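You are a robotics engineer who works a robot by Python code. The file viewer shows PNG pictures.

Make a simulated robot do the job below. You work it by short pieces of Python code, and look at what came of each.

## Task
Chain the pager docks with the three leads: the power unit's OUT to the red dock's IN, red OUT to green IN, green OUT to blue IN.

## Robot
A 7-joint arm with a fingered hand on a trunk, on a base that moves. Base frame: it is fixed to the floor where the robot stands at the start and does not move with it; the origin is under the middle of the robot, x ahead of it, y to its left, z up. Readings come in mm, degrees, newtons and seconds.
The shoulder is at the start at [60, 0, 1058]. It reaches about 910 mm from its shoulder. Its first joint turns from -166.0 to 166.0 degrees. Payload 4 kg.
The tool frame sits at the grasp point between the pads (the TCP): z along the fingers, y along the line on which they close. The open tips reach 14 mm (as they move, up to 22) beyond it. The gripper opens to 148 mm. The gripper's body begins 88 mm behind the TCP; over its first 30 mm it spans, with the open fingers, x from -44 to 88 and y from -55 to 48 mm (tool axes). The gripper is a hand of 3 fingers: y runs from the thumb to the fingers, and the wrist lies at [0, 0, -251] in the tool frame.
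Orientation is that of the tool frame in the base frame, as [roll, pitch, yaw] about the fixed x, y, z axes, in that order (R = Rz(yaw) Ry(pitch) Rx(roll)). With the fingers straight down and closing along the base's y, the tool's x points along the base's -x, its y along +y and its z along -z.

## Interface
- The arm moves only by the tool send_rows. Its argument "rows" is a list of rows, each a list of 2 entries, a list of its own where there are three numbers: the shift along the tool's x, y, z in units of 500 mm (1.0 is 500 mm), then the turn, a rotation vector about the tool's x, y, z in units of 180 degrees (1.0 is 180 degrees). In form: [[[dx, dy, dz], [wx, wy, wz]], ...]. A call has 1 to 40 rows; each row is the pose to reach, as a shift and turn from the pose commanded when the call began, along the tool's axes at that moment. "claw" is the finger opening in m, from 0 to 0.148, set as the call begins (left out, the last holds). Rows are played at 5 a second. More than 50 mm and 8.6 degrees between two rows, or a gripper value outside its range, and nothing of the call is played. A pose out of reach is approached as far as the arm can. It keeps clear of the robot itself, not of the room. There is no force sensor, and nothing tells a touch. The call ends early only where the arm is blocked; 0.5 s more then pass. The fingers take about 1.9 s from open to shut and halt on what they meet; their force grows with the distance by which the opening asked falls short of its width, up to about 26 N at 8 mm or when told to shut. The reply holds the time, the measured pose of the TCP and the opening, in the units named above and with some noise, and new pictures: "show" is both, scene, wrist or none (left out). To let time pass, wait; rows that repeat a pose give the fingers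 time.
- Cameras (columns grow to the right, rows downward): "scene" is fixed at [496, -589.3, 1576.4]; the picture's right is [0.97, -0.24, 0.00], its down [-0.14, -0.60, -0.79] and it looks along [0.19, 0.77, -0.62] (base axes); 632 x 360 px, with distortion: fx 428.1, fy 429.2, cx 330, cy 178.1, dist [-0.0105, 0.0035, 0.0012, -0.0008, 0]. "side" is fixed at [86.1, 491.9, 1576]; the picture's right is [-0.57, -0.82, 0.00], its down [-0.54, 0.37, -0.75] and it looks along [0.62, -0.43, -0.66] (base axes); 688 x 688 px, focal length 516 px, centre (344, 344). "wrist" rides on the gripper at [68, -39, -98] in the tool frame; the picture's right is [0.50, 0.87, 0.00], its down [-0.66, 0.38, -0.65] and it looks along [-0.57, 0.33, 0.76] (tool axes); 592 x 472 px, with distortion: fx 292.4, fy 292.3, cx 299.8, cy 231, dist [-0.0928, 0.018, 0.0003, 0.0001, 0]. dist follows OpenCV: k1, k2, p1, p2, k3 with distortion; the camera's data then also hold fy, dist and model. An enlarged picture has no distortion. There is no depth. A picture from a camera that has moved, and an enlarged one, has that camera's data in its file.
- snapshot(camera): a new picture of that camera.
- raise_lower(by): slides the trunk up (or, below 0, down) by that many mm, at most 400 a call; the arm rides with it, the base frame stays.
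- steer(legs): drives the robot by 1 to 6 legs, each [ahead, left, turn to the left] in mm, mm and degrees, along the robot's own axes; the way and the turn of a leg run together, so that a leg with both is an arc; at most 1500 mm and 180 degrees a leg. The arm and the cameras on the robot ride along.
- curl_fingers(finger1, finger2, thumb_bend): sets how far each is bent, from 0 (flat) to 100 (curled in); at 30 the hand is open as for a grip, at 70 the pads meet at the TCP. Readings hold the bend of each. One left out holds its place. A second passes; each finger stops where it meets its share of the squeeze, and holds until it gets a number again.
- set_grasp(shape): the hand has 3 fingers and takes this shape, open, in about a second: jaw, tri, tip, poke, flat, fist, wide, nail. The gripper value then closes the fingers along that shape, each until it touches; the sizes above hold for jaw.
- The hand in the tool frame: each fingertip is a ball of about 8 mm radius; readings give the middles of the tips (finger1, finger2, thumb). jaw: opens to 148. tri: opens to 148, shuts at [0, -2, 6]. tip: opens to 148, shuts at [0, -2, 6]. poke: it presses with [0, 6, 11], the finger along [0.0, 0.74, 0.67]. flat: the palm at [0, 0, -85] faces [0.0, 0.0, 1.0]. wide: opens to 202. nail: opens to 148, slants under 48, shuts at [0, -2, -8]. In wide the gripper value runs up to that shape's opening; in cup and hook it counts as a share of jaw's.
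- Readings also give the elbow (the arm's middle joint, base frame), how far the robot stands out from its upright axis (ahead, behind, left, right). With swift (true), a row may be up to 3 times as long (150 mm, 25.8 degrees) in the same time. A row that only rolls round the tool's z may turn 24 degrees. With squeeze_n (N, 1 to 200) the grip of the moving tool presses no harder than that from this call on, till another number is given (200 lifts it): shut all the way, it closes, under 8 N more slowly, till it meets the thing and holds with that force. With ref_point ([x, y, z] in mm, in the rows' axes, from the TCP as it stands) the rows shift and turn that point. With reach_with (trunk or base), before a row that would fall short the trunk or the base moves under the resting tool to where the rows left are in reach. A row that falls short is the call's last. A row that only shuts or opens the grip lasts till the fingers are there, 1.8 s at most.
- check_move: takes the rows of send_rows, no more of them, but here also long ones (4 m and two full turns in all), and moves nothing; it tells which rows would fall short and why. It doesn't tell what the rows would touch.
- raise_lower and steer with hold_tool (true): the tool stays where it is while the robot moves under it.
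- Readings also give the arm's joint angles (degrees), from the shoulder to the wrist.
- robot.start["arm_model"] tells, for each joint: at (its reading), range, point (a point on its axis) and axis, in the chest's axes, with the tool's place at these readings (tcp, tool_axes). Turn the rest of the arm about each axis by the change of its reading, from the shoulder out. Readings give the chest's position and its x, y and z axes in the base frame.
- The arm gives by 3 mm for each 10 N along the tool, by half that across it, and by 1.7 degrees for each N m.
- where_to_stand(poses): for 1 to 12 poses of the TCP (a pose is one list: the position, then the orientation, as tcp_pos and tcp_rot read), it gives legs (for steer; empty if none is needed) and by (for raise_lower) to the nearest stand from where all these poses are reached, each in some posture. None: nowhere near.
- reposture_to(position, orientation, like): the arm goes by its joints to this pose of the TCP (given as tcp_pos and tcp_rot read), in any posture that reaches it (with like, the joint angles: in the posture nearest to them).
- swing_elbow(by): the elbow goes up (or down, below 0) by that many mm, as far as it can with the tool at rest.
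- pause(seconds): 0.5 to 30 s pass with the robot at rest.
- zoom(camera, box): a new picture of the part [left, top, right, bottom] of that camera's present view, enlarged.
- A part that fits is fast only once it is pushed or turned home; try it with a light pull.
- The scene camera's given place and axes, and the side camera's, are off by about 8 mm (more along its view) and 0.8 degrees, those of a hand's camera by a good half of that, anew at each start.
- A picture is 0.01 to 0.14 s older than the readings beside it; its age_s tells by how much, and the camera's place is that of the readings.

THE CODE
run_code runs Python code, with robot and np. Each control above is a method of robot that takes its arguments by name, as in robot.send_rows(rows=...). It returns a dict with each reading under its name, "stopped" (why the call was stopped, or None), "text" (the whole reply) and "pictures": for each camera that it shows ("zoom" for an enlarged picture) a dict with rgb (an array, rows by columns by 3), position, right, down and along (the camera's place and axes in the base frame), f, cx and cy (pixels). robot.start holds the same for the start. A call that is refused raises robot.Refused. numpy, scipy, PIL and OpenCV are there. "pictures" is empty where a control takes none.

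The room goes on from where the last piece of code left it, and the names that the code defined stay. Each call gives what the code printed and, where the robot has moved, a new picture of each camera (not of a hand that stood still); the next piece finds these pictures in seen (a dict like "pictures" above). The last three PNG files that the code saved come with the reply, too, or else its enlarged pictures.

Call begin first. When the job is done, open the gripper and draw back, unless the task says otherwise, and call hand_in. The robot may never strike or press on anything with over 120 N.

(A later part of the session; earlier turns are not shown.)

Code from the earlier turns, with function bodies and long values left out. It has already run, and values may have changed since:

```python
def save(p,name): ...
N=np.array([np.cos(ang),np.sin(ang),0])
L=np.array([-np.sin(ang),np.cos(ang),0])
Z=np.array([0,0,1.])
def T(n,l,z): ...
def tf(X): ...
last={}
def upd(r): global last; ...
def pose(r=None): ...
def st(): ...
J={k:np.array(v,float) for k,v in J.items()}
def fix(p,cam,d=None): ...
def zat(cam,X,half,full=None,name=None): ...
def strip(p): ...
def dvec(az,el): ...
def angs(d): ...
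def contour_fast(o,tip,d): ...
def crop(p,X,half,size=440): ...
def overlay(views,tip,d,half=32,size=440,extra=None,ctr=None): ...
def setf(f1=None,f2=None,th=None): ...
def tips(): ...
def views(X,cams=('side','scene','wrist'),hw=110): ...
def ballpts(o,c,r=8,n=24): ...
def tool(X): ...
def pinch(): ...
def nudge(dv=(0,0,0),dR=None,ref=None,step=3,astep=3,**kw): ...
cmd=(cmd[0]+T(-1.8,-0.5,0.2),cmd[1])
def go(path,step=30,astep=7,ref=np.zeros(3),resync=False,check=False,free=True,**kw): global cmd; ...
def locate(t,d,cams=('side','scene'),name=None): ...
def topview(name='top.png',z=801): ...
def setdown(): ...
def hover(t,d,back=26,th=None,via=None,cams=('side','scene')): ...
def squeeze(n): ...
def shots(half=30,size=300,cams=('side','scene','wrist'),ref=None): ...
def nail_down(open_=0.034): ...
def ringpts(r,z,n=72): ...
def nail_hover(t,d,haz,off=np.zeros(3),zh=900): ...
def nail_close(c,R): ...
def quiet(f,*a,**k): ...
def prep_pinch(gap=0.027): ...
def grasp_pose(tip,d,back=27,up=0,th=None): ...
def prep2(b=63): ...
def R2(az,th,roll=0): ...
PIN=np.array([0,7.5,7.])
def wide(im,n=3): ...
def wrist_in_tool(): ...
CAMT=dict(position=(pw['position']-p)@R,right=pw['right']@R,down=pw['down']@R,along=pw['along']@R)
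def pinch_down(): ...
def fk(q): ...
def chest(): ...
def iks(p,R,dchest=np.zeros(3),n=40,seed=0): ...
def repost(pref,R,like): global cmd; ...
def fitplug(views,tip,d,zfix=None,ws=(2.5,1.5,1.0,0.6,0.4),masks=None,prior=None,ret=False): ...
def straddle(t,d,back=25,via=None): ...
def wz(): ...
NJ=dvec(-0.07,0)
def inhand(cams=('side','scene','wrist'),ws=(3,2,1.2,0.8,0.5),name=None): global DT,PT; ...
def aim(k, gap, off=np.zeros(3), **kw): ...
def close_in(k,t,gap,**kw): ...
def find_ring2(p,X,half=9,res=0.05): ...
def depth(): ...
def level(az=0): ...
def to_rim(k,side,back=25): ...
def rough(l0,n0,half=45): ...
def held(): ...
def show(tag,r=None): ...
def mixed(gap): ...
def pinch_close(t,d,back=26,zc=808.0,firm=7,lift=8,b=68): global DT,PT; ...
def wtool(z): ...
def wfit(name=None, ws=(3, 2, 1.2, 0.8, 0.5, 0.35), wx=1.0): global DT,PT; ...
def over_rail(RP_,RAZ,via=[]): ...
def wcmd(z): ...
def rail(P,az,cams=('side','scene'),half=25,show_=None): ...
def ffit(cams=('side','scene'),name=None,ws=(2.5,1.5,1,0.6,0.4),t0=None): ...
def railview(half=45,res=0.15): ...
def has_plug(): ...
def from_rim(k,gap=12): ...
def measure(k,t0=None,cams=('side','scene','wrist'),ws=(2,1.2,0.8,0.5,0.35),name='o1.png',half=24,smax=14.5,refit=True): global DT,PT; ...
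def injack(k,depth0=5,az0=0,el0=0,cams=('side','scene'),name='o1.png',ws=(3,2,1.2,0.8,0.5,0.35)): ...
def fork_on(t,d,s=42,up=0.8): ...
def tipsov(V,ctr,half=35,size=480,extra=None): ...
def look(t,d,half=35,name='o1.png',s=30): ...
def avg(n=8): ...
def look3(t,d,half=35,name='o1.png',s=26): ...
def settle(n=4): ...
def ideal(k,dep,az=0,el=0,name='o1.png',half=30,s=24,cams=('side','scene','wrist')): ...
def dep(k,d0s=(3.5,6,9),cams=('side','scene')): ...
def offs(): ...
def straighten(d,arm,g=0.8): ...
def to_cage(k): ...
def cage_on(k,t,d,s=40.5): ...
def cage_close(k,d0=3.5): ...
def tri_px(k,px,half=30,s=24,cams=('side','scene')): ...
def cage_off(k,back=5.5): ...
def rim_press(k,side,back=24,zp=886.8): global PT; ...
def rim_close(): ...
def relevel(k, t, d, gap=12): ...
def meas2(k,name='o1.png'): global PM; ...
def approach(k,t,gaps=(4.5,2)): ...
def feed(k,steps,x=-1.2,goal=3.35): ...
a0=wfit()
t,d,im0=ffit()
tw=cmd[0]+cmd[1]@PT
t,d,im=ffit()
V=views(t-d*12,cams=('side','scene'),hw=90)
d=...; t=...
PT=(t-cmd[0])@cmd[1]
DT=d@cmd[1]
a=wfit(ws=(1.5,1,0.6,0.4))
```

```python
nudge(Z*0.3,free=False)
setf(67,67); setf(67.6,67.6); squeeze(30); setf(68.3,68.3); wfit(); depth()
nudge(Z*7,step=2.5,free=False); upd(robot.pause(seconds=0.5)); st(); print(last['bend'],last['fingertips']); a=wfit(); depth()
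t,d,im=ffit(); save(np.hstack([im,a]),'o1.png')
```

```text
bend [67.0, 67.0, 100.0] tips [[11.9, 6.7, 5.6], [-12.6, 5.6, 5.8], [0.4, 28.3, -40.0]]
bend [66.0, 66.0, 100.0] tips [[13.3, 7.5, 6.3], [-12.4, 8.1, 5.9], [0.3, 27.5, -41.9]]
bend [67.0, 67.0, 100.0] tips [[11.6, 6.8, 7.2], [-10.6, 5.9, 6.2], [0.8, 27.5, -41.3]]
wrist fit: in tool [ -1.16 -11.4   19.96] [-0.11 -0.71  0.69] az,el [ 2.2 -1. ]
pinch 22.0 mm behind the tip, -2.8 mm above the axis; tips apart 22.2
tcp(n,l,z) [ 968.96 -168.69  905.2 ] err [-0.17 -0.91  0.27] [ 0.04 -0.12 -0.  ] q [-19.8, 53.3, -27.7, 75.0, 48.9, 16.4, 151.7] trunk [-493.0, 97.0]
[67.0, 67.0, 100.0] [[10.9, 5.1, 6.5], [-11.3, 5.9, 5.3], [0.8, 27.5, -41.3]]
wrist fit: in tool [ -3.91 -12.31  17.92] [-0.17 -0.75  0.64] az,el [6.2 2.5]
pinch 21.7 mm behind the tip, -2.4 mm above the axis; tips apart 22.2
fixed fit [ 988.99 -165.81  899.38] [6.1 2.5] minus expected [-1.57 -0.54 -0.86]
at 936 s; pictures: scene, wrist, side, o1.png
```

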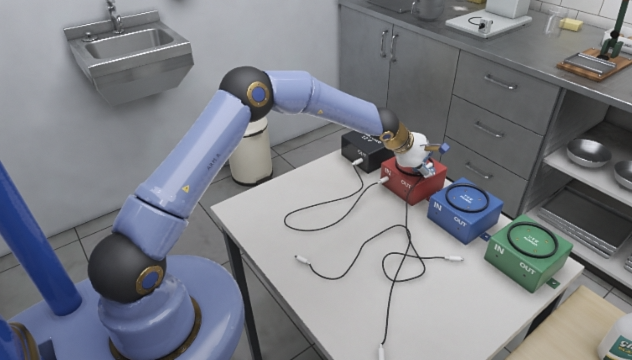

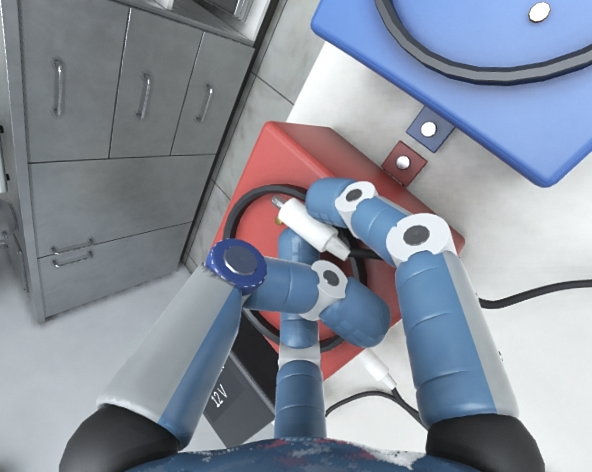

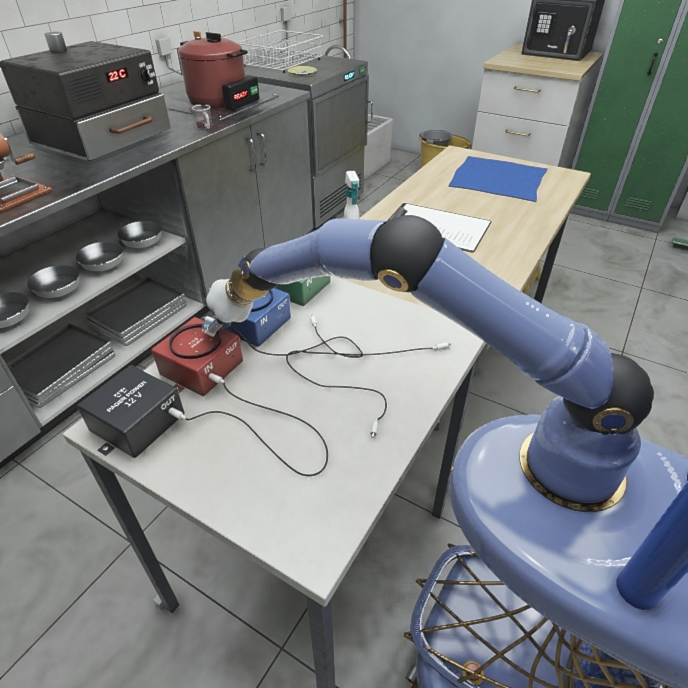

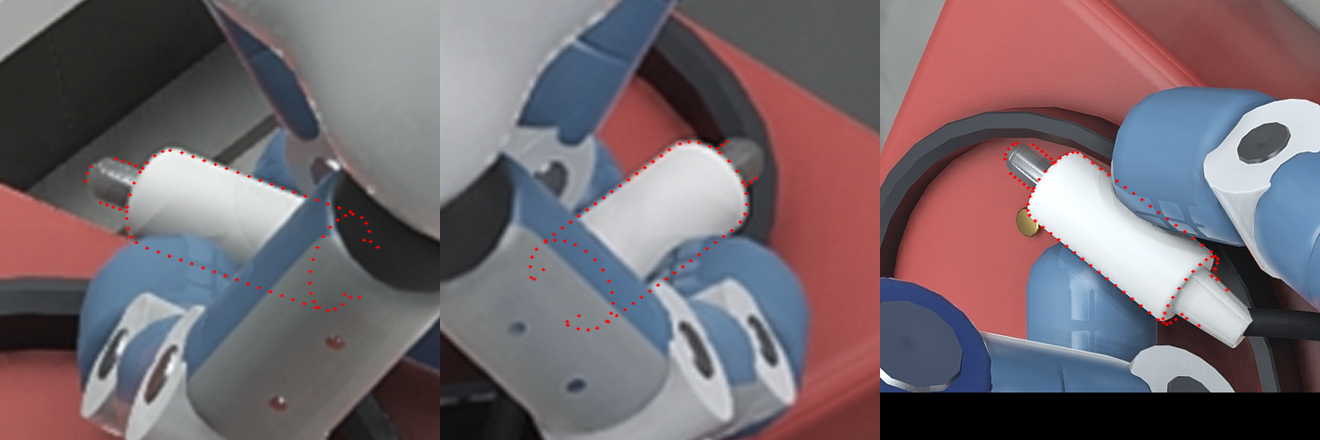

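```python
def measure(k,t0=None,cams=('side','scene','wrist'),ws=(2,1.2,0.8,0.5,0.35),name='o1.png',half=24,smax=14.5,refit=True,d0=None):
    global PT,DT
    if refit: quiet(wfit,ws=(2,1.2,0.8,0.5,0.35))
    p,R=pose(); t=p+R@PT if t0 is None else t0; d=R@DT; dw=d.copy(); V=[]; use=[]; masks=[]
    nw=R@np.cross(PT-CAMT['position'],DT); nw/=np.linalg.norm(nw)
    for cam in cams:
        z=zat(cam,(t-d*15+J[k])/2,{'wrist':90,'scene':53,'side':58}[cam])
        if z is None: continue
        z=fix(z,cam); ok=True
        if cam=='wrist':
            Y,c=find_ring2(z,J[k]); ok=c>2.5
            o,v=z['position'],Y-z['position']; v=v/np.linalg.norm(v); e=J[k]-Y; e=e-v*(e@v)
            print(cam,'ring %.1f'%c,tf(e),end='; ')
            if ok: z['position']=o+e
        V.append(z); use.append(ok)
        if ok: masks.append((lambda P,K:((P-J[k])@NJ<-0.3)) if cam=='wrist' else (lambda P,K:((P[0]-P)@dw<smax+3)&((P-J[k])@NJ<-0.3)))
    t,d=fitplug([v for v,u in zip(V,use) if u],t,d,ws=ws,masks=masks,prior=lambda t,d:np.concatenate([np.tile((d-dw)*3,4),np.tile([(d@nw)*15],6)]))
    print('\ntip - jack (n,l,z)',tf(t-J[k]),'az,el',np.round(angs(d),1),'wrist alone az,el',np.round(angs(dw),1),'in tool',(t-cmd[0])@cmd[1],PT)
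    c=cmd[0]+cmd[1]@np.mean(last['fingertips'][:2],0); s=-(c-t)@d; print('by the commanded pose: pinch at %.1f, (l,z) off the axis'%s,tf(c-t+s*d)[1:])
    a=np.linspace(0,2*np.pi,16,endpoint=False)[:,None]
    im=overlay(V,t,d,half=half,extra=J[k]+3.75*(L*np.cos(a)+Z*np.sin(a)),ctr=(t-d*20+J[k])/2)
    if name: save(im,name)
    return t,d,V
if from_rim('Ro'):
    t,d,V=measure('Ro',ws=(3,2,1.2,0.8,0.5,0.35)); depth(); PM=(t-cmd[0])@cmd[1]
```

```text
every row is in reach
fingertips at the last pose, as now bent (base frame): [[863.0, 204.0, 834.0], [856.0, 226.0, 835.0], [813.0, 203.0, 855.0]]
tcp(n,l,z) [ 872.52 -152.47  840.5 ] err [-0.16  0.68 -1.37] [ 0.01  0.07 -0.03] q [-20.0, 45.8, -15.9, 98.9, 57.7, -3.3, 143.6] trunk [-493.0, 97.0]
wrist ring 5.9 [0.23 0.38 0.4 ]; 
tip - jack (n,l,z) [-14.61  -0.22  -2.38] az,el [-2.3 -0.9] wrist alone az,el [-1.1 -2.8] in tool [-2.95 -9.24 17.75] [ -3.38 -11.92  18.28]
by the commanded pose: pinch at 19.1, (l,z) off the axis [-0.16 -0.87]
pinch 21.4 mm behind the tip, -2.9 mm above the axis; tips apart 22.2
at 943 s; pictures: scene, wrist, side, o1.png
```

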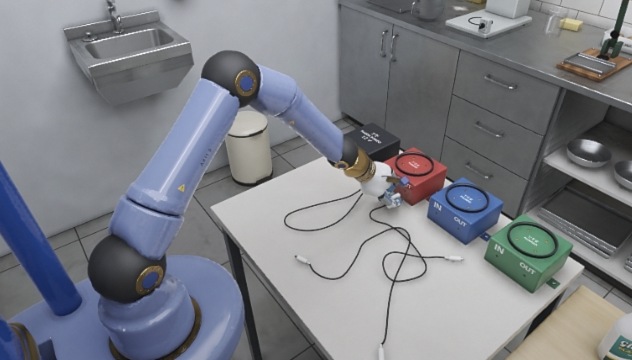

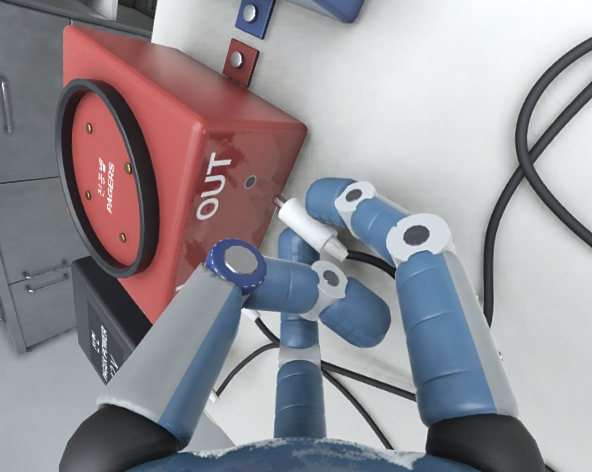

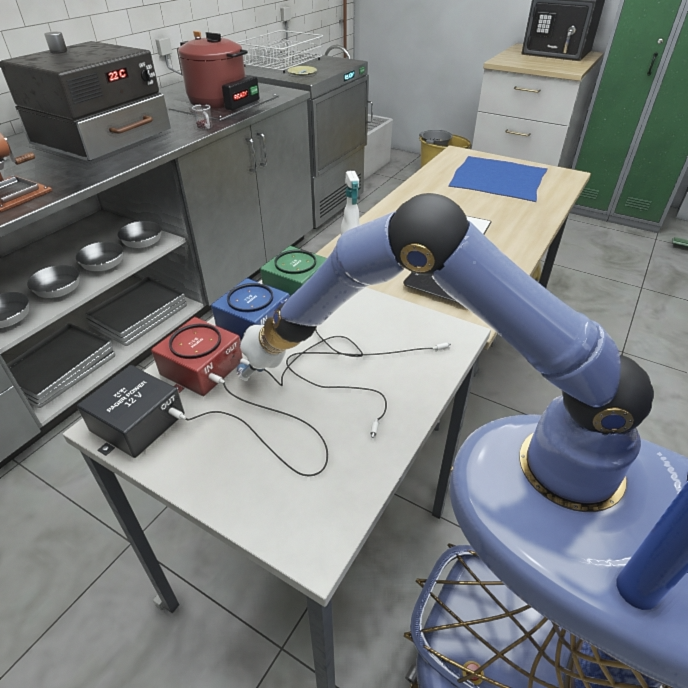

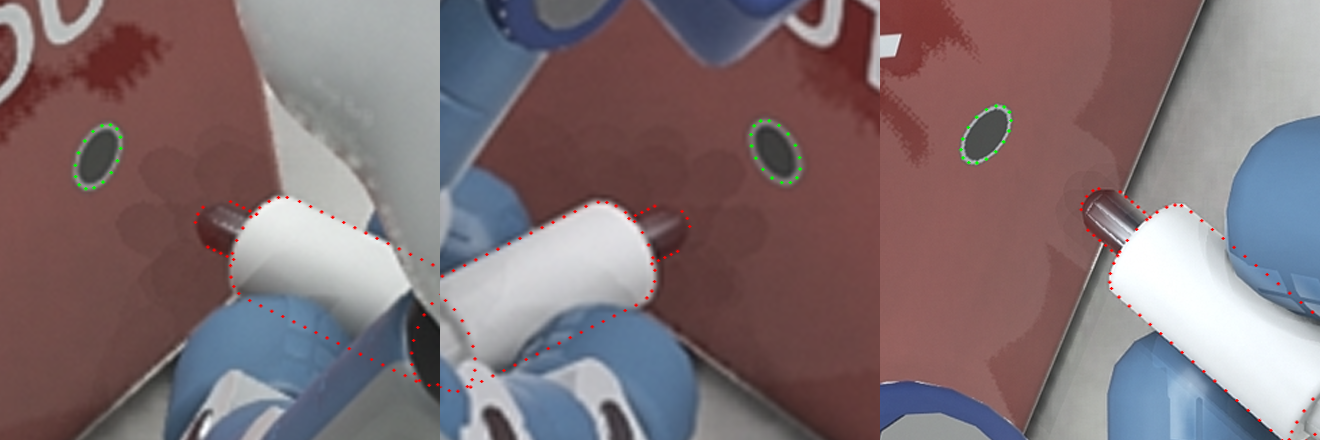

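```python
t,d=approach('Ro',t)
```

```text
tcp(n,l,z) [ 882.62 -153.13  844.1 ] err [-0.17 -0.21 -0.15] [ 0.01  0.07 -0.03] q [-22.8, 47.5, -20.4, 96.3, 59.3, 0.0, 144.0] trunk [-493.0, 97.0]
wrist ring 3.9 [-0.15  1.06  0.53]; 
tip - jack (n,l,z) [-3.91 -0.15  0.44] az,el [-2.2 -1.3] wrist alone az,el [-1.7 -2.1] in tool [-2.9  -9.99 17.82] [ -3.66 -11.94  18.78]
by the commanded pose: pinch at 19.7, (l,z) off the axis [ 0.02 -1.47]
off the prediction by 0.8
tcp(n,l,z) [ 883.26 -153.42  844.  ] err [-1.43 -0.65  0.19] [ 0.01  0.07 -0.03] q [-23.2, 47.9, -21.2, 95.7, 59.6, 0.6, 144.1] trunk [-493.0, 97.0]
wrist ring 4.6 [0.18 0.02 0.12]; 
tip - jack (n,l,z) [-1.92  0.09  0.52] az,el [-2.  -1.6] wrist alone az,el [-1.7 -2.2] in tool [ -3.   -10.37  17.47] [ -3.57 -11.93  18.67]
by the commanded pose: pinch at 20.0, (l,z) off the axis [ 0.26 -2.54]
off the prediction by 0.5
pinch 22.0 mm behind the tip, -2.9 mm above the axis; tips apart 22.7
at 946 s; pictures: scene, wrist, side, o1.png
```

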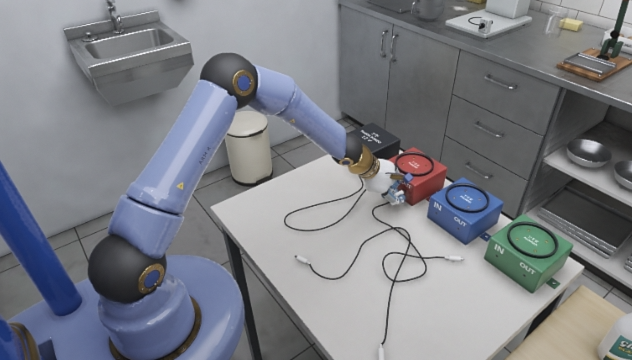

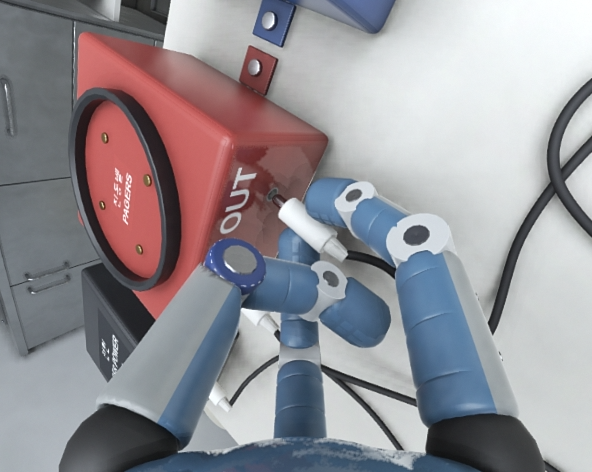

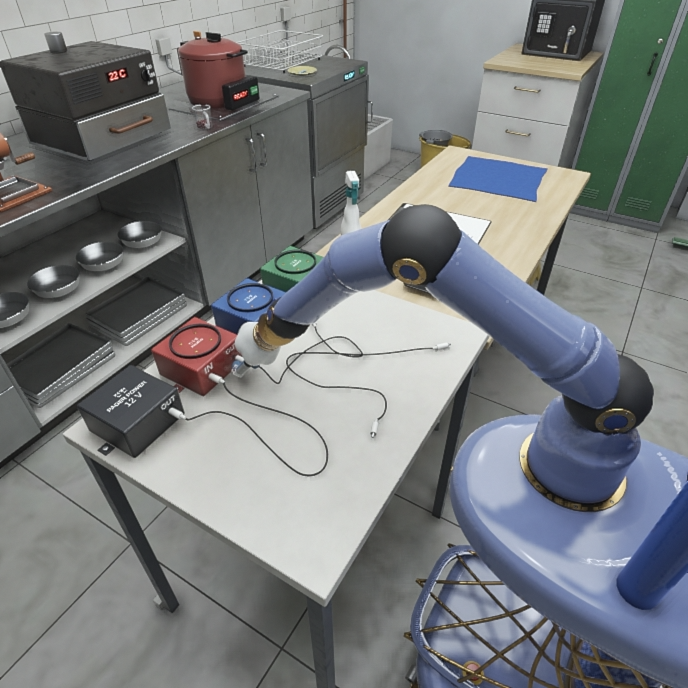

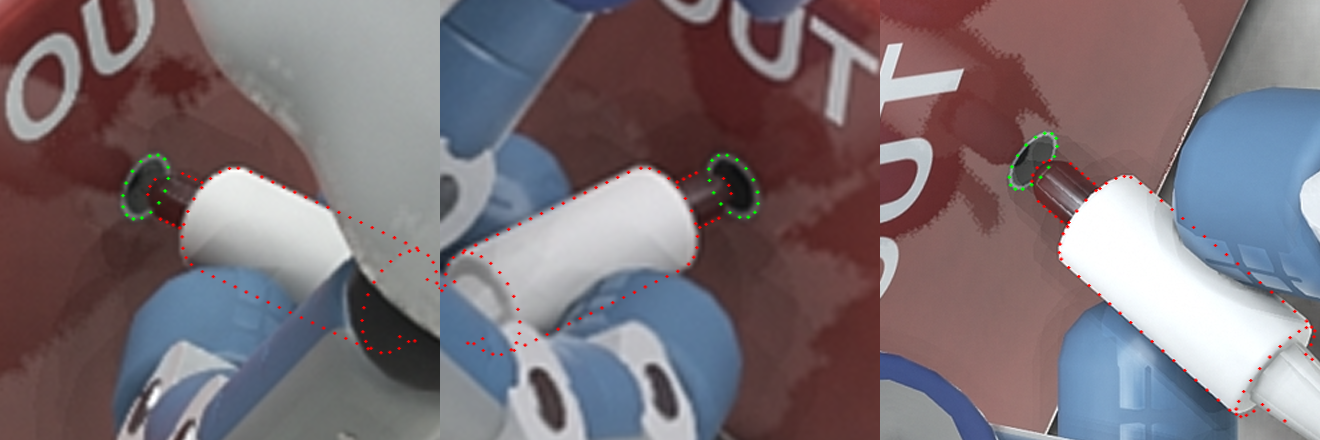

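```python
def feed(k,steps,x=-1.2,goal=3.35):
    ims=[]; o0=offs()[1]
    for s,dv in steps:
        nudge(NJ*s+dv,step=1.2,free=False); upd(robot.pause(seconds=0.5)); st(); print(last['bend'],last['fingertips'][:2])
        x=min(x+s*0.7,3.6); o=dep(k,(x,x-1)); x=o[0]; wfit(); depth()
        ims.append(ideal(k,x,name=None))
        if x>goal or abs(offs()[1]-o0)>2.5: break
    save(np.vstack(ims),'o1.png'); return x
x=feed('Ro',[(3.2,-L*0.1-Z*0.55),(2.2,-Z*0.6-L*0.5)],x=-1.9)
```

```text
tcp(n,l,z) [ 886.69 -154.07  844.2 ] err [-1.2  -1.2   0.94] [0.01 0.07 0.07] q [-23.4, 48.4, -21.9, 95.0, 59.7, 1.3, 144.3] trunk [-493.0, 97.0]
[67.0, 67.0, 100.0] [[10.9, 5.1, 6.5], [-11.8, 7.0, 5.5]]
Ro depth fits [0.77, 0.78]
wrist fit: in tool [ -4.67 -11.6   18.97] [-0.16 -0.74  0.65] az,el [-0.6 -0.5]
pinch 22.2 mm behind the tip, -1.8 mm above the axis; tips apart 22.7
tcp(n,l,z) [ 889.32 -154.8   843.3 ] err [-0.77 -1.43  0.64] [0.01 0.07 0.07] q [-23.6, 48.8, -22.4, 94.4, 59.9, 1.8, 144.4] trunk [-493.0, 97.0]
[67.0, 67.0, 100.0] [[11.3, 6.1, 6.4], [-12.1, 7.4, 5.5]]
Ro depth fits [1.79, 1.79]
wrist fit: in tool [ -4.83 -10.79  17.32] [-0.22 -0.73  0.65] az,el [ 2.9 -1.1]
pinch 21.1 mm behind the tip, -3.1 mm above the axis; tips apart 23.4
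at 949 s; pictures: scene, wrist, side, o1.png
```

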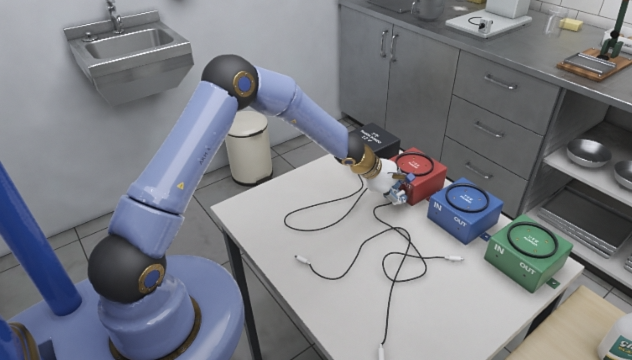

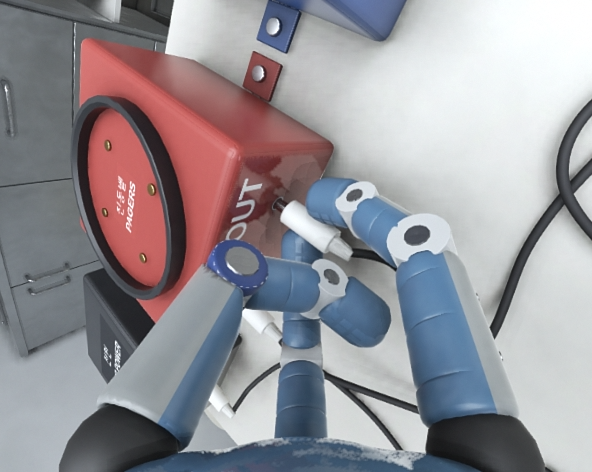

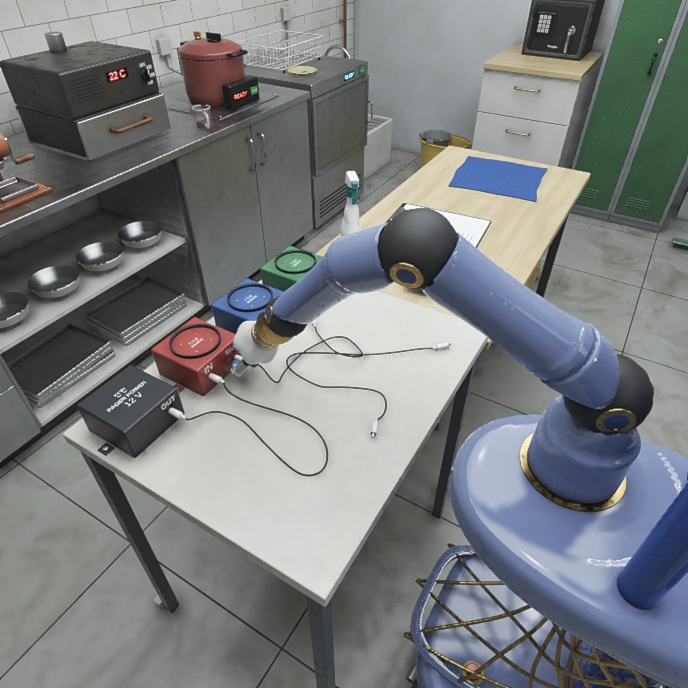

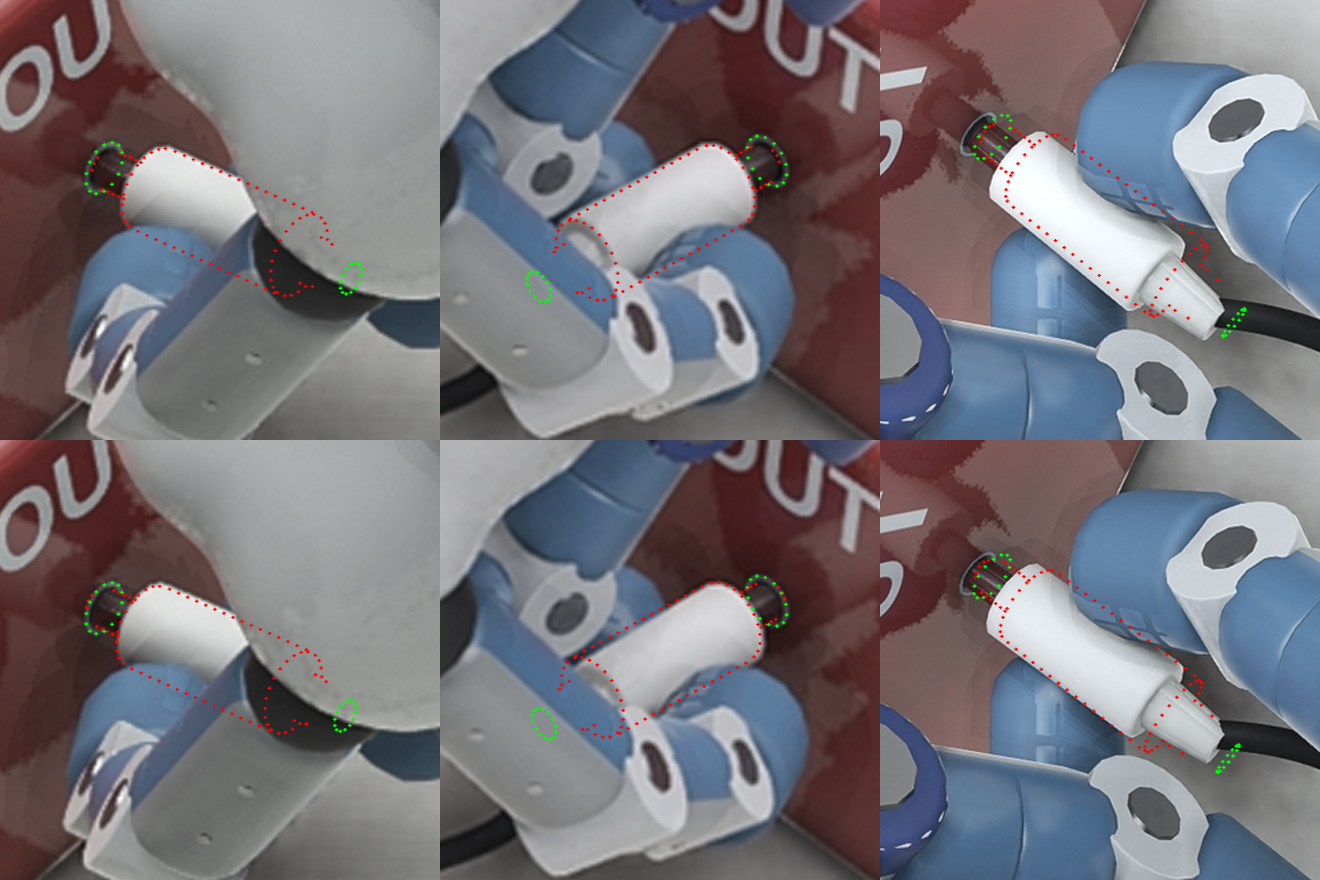

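```python
x=feed('Ro',[(2.0,L*0.7-Z*0.4)],x=1.8)
```

```text
tcp(n,l,z) [ 891.54 -153.27  844.2 ] err [-0.56 -0.59  1.94] [-0.01 -0.03 -0.03] q [-23.9, 49.2, -22.9, 94.0, 60.0, 2.2, 144.6] trunk [-493.0, 97.0]
[67.0, 67.0, 100.0] [[11.3, 6.1, 6.4], [-12.0, 9.3, 4.7]]
Ro depth fits [2.49, 2.49]
wrist fit: in tool [ -5.18 -10.66  17.94] [-0.18 -0.79  0.59] az,el [0.5 3.9]
pinch 22.6 mm behind the tip, -1.0 mm above the axis; tips apart 23.3
at 950 s; pictures: scene, wrist, side, o1.png
```

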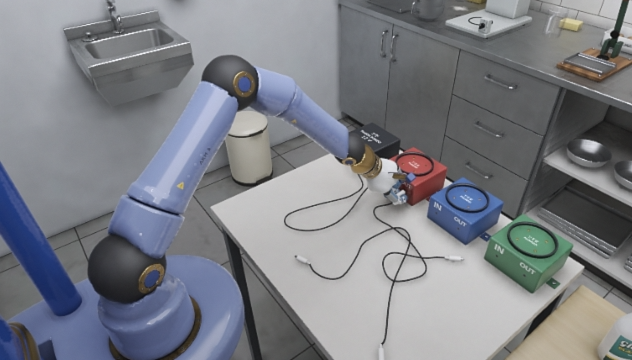

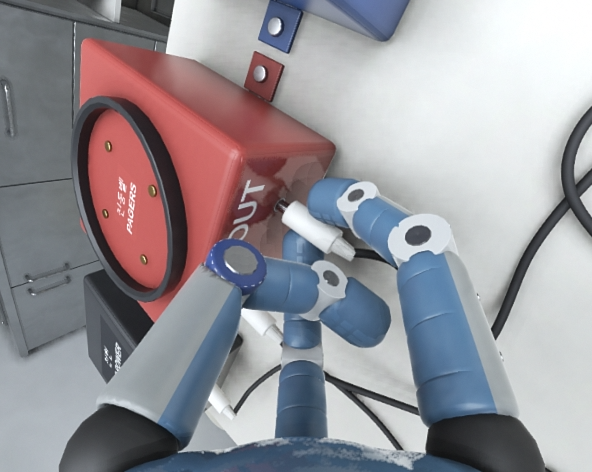

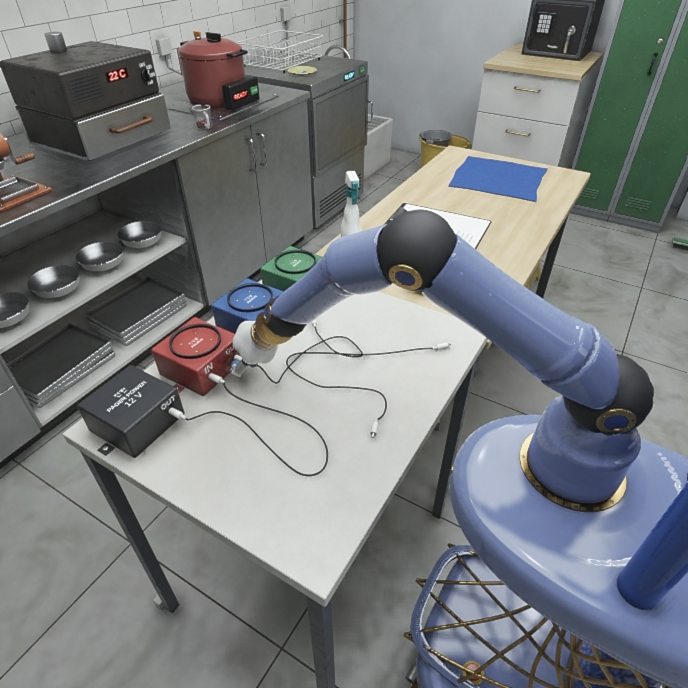

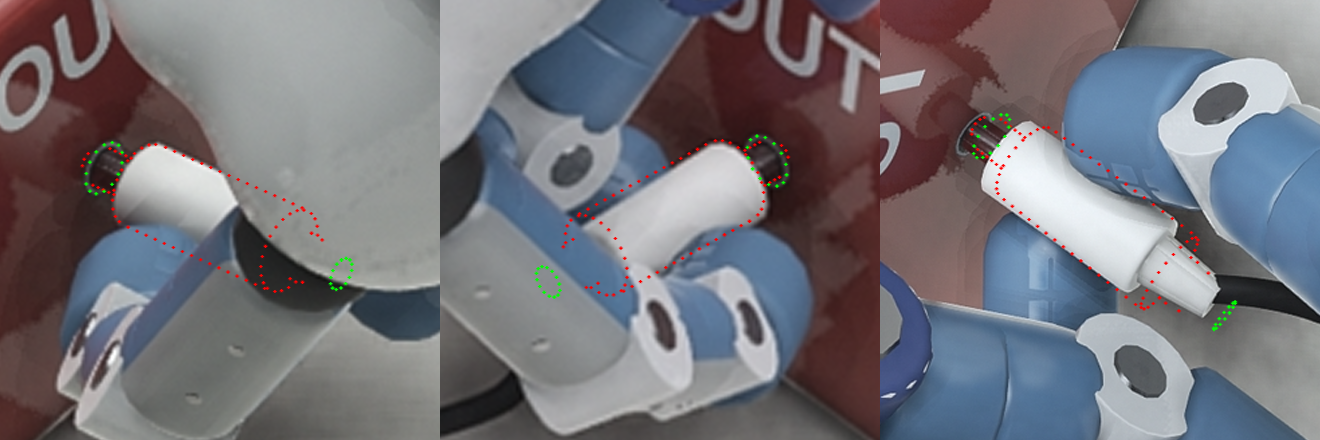

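```python
x=feed('Ro',[(2.0,L*0.6+Z*0.2)],x=2.5)
```

```text
tcp(n,l,z) [ 892.74 -153.26  843.9 ] err [-1.35 -1.18  1.44] [0.02 0.17 0.07] q [-24.6, 49.4, -23.8, 93.6, 60.2, 2.8, 144.9] trunk [-493.0, 97.0]
[67.0, 67.0, 100.0] [[11.0, 6.9, 7.5], [-12.0, 9.3, 4.7]]
Ro depth fits [2.61, 2.6]
wrist fit: in tool [ -3.76 -10.    17.91] [-0.13 -0.79  0.6 ] az,el [-2.5  3. ]
pinch 21.8 mm behind the tip, -1.6 mm above the axis; tips apart 23.0
at 951 s; pictures: scene, wrist, side, o1.png
```

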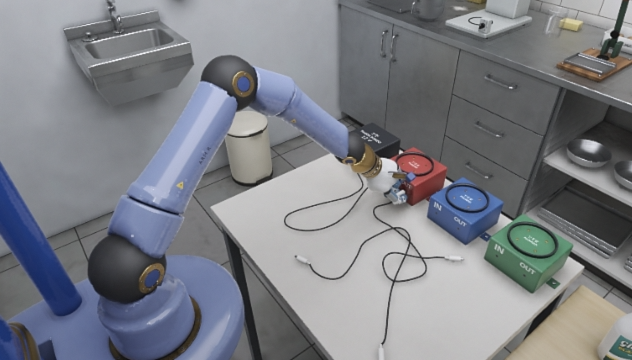

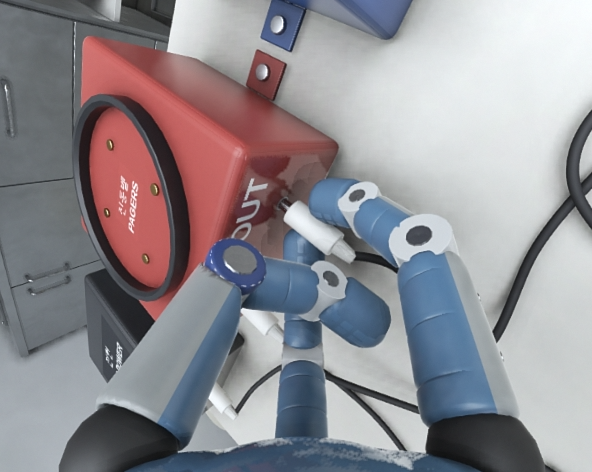

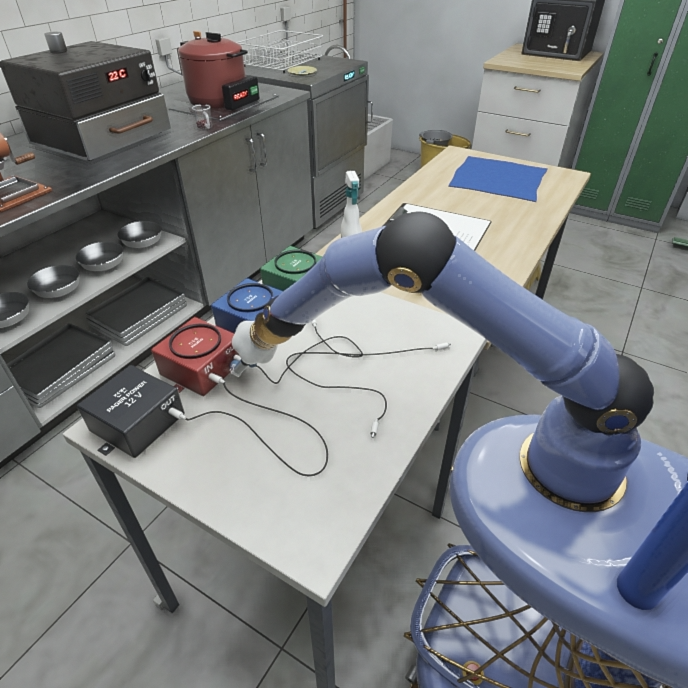

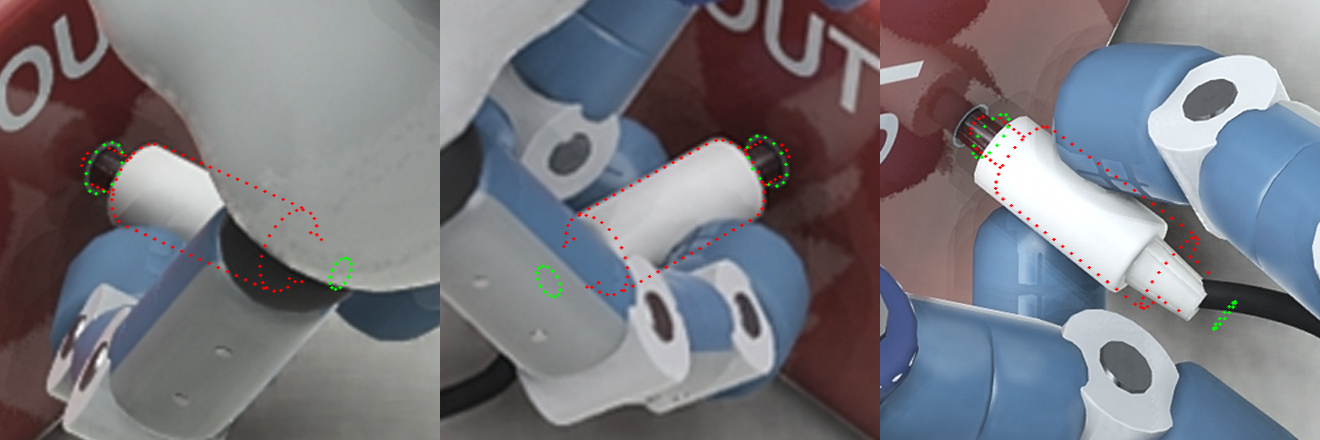

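```python
p=cmd[0]+cmd[1]@PIN; R=cmd[1]
go([(p+N*0.5+Z*0.8,R),(p+N*1.0-L*0.7+Z*0.2,R),(p+N*1.3-Z*0.2,R),(p+N*1.5+Z*0.3,R)],ref=PIN,free=False,step=1.2)
x=feed('Ro',[(0.5,np.zeros(3))],x=2.9)
```

```text
tcp(n,l,z) [ 894.58 -153.31  843.  ] err [-1.51 -1.23  0.24] [0.02 0.17 0.07] q [-25.1, 50.1, -24.7, 92.9, 60.4, 3.4, 145.3] trunk [-493.0, 97.0]
[67.0, 67.0, 100.0] [[11.0, 6.9, 7.5], [-11.3, 9.7, 5.1]]
Ro depth fits [3.39, 3.39]
wrist fit: in tool [-3.38 -9.37 16.17] [-0.13 -0.81  0.57] az,el [-2.4  4.9]
pinch 20.4 mm behind the tip, -2.2 mm above the axis; tips apart 22.3
at 953 s; pictures: scene, wrist, side, o1.png
```

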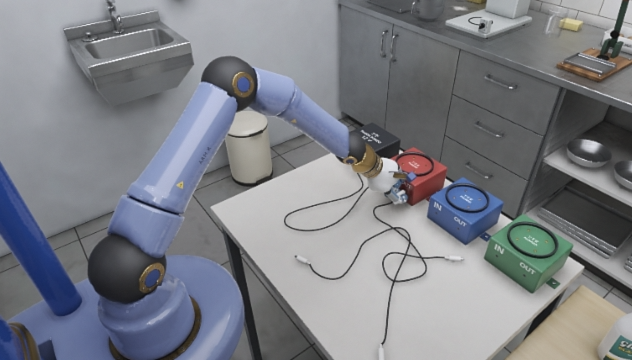

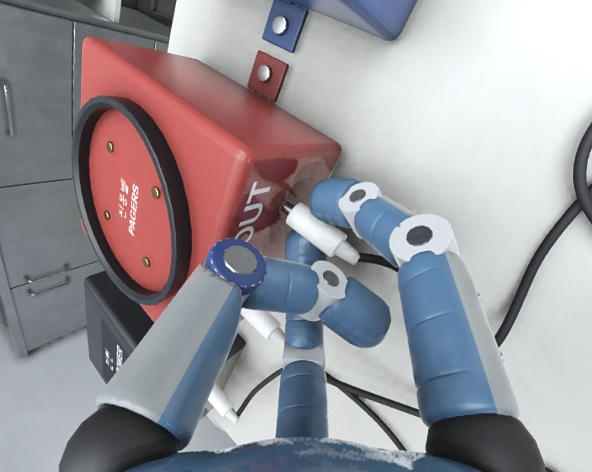

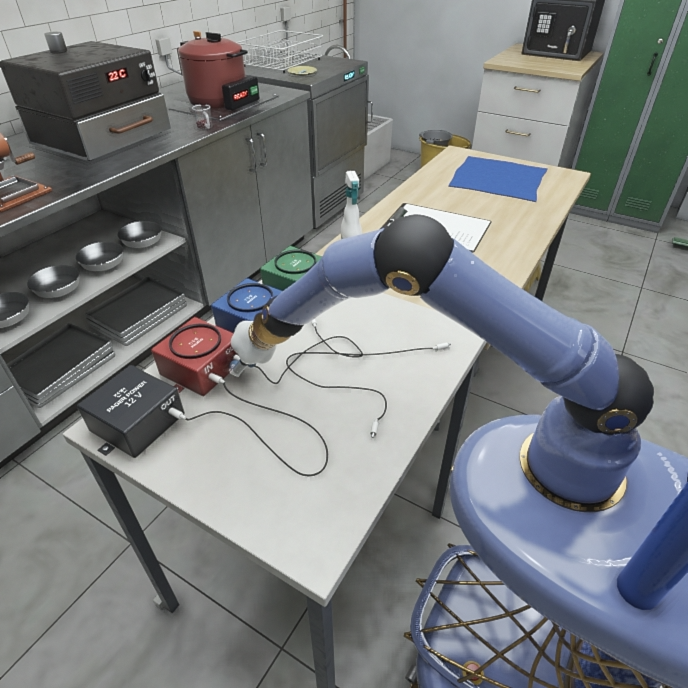

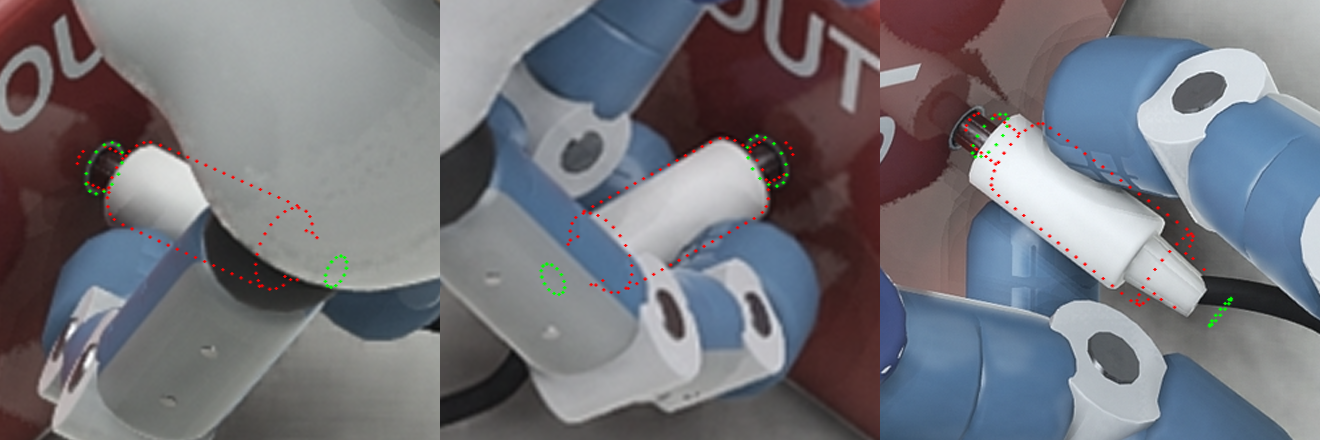

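```python
x=feed('Ro',[(2.0,Z*1.0-L*0.3)],x=3.4,goal=9)
```

```text
tcp(n,l,z) [ 895.41 -151.71  843.2 ] err [-2.69  0.68 -0.56] [0.16 0.35 0.07] q [-25.7, 50.4, -25.7, 92.4, 60.4, 4.3, 145.8] trunk [-493.0, 97.0]
[66.0, 67.0, 100.0] [[11.0, 6.9, 7.5], [-11.3, 9.7, 5.1]]
Ro depth fits [4.0, 4.0]
wrist fit: in tool [-1.41 -8.73 14.77] [-0.07 -0.81  0.58] az,el [-6.2  4.8]
pinch 18.8 mm behind the tip, -3.0 mm above the axis; tips apart 22.3
at 955 s; pictures: scene, wrist, side, o1.png
```

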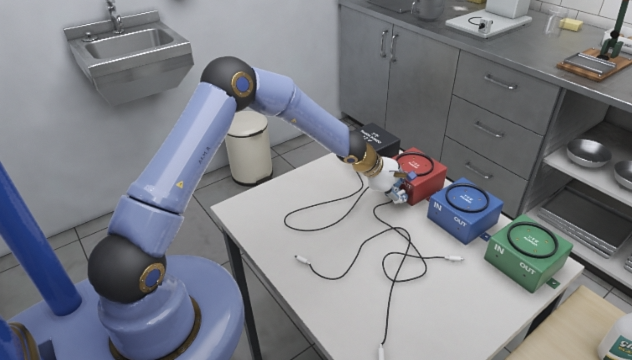

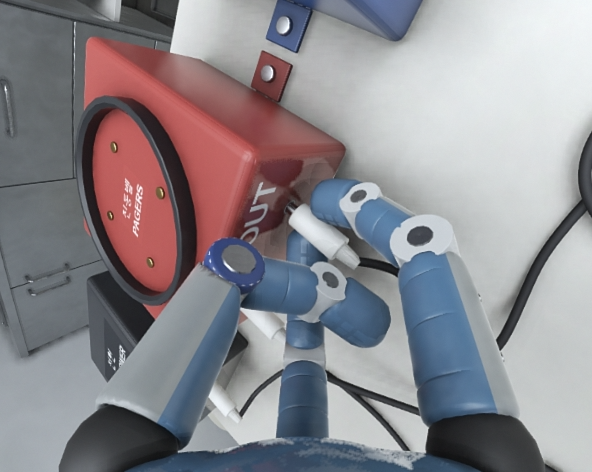

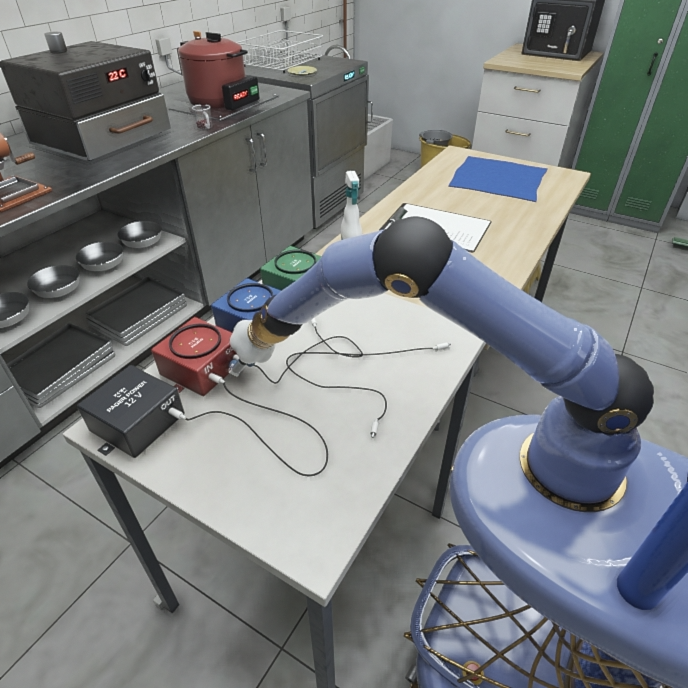

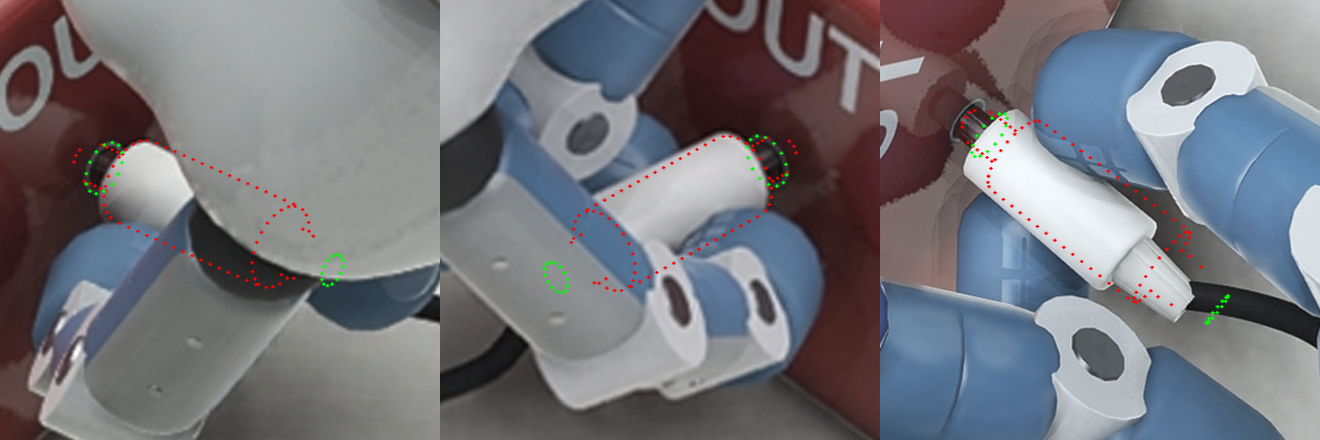

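```python
nudge(-NJ*1.0,free=False)
setf(61.5,61.5); settle()
t,d,im=injack('Ro',3.4,-3,7,name=None)
im2=ideal('Ro',(t-J['Ro'])@NJ,*angs(d))
```

```text
bend [61.0, 61.0, 99.0] tips [[21.1, 12.9, 6.6], [-20.1, 13.3, 5.6], [0.3, 27.9, -38.5]]
bend [61.0, 61.0, 100.0] [[21.1, 12.9, 6.6], [-20.1, 13.3, 5.6], [0.3, 27.9, -38.5]]
Ro depth 4.17 az,el [-4.9  2.1] axis at the face [0.   0.03 0.09]
at 957 s; pictures: scene, wrist, side, o1.png
```

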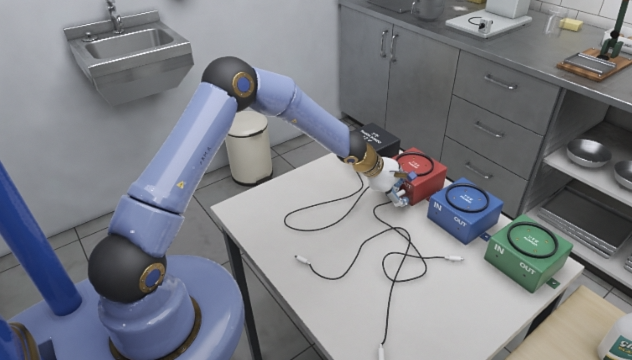

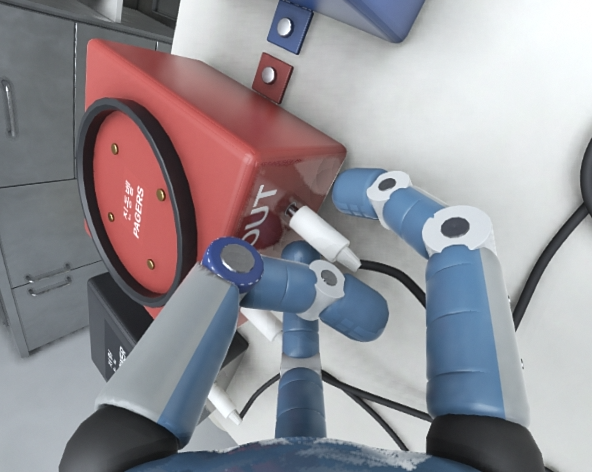

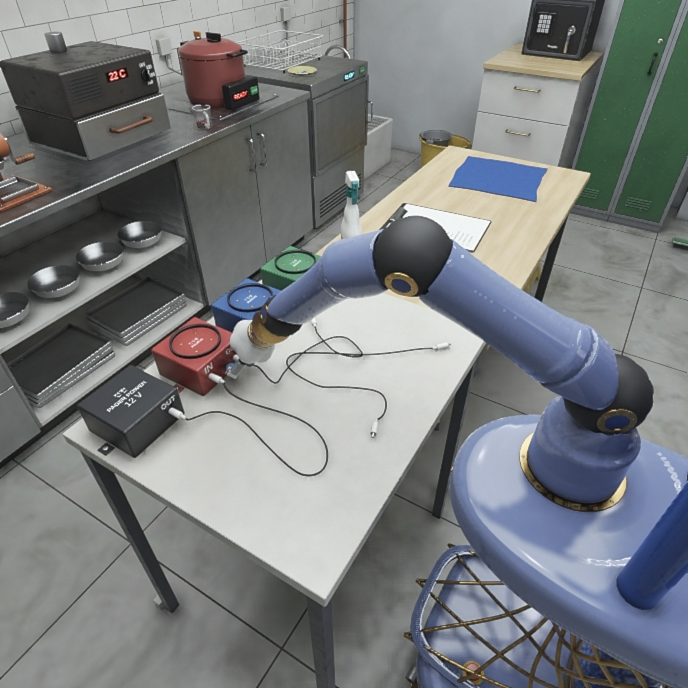

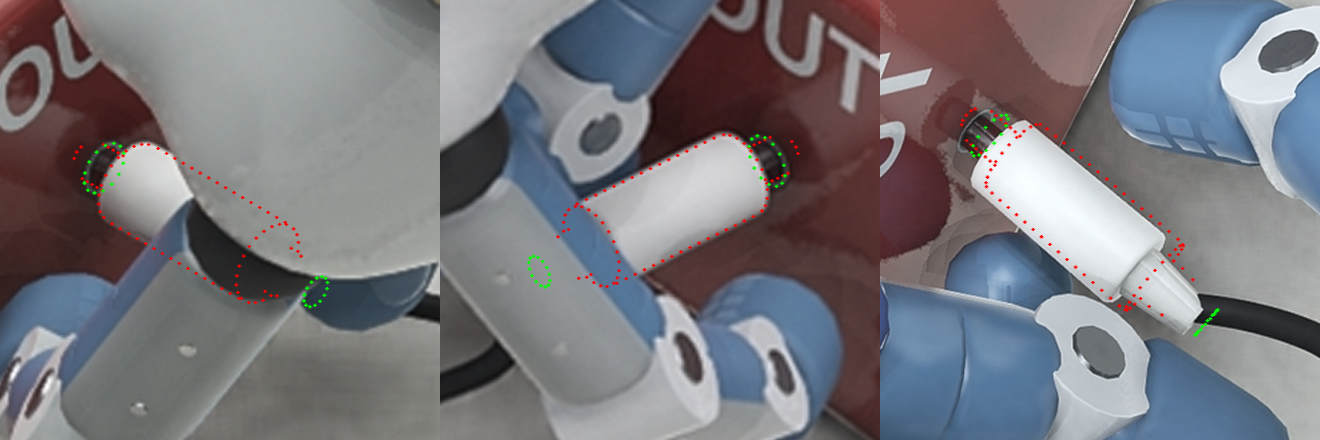

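```python
if to_cage('Ro'):
    t,d,im=injack('Ro',4.1,*angs(d),name=None)
    cage_on('Ro',t,d,s=40)
    a=ideal('Ro',(t-J['Ro'])@NJ,*angs(d),half=36)
```

```text
every row is in reach
fingertips at the last pose, as now bent (base frame): [[826.0, 176.0, 884.0], [809.0, 215.0, 884.0], [774.0, 176.0, 890.0]]
tcp(n,l,z) [ 826.21 -153.96  899.  ] err [-0.33 -0.51  0.61] [-0.   -0.07 -0.07] q [14.3, 40.7, 23.3, 124.3, 12.0, -49.8, 159.9] trunk [-493.0, 97.0]
bend [62.0, 62.0, 60.0] [[19.6, 11.3, 6.4], [-20.2, 10.0, 6.5], [0.1, -27.1, 6.9]]
Ro depth 4.04 az,el [-3.8  1.9] axis at the face [0.   0.09 0.26]
every row is in reach
fingertips at the last pose, as now bent (base frame): [[863.0, 197.0, 829.0], [846.0, 234.0, 829.0], [869.0, 222.0, 863.0]]
tcp(n,l,z) [ 866.53 -150.68  839.6 ] err [-0.67  0.06 -1.04] [-0.   -0.07  0.  ] q [17.6, 54.8, 27.9, 113.0, 10.7, -51.4, 152.2] trunk [-493.0, 97.0]
at 972 s; pictures: scene, wrist, side, o1.png
```

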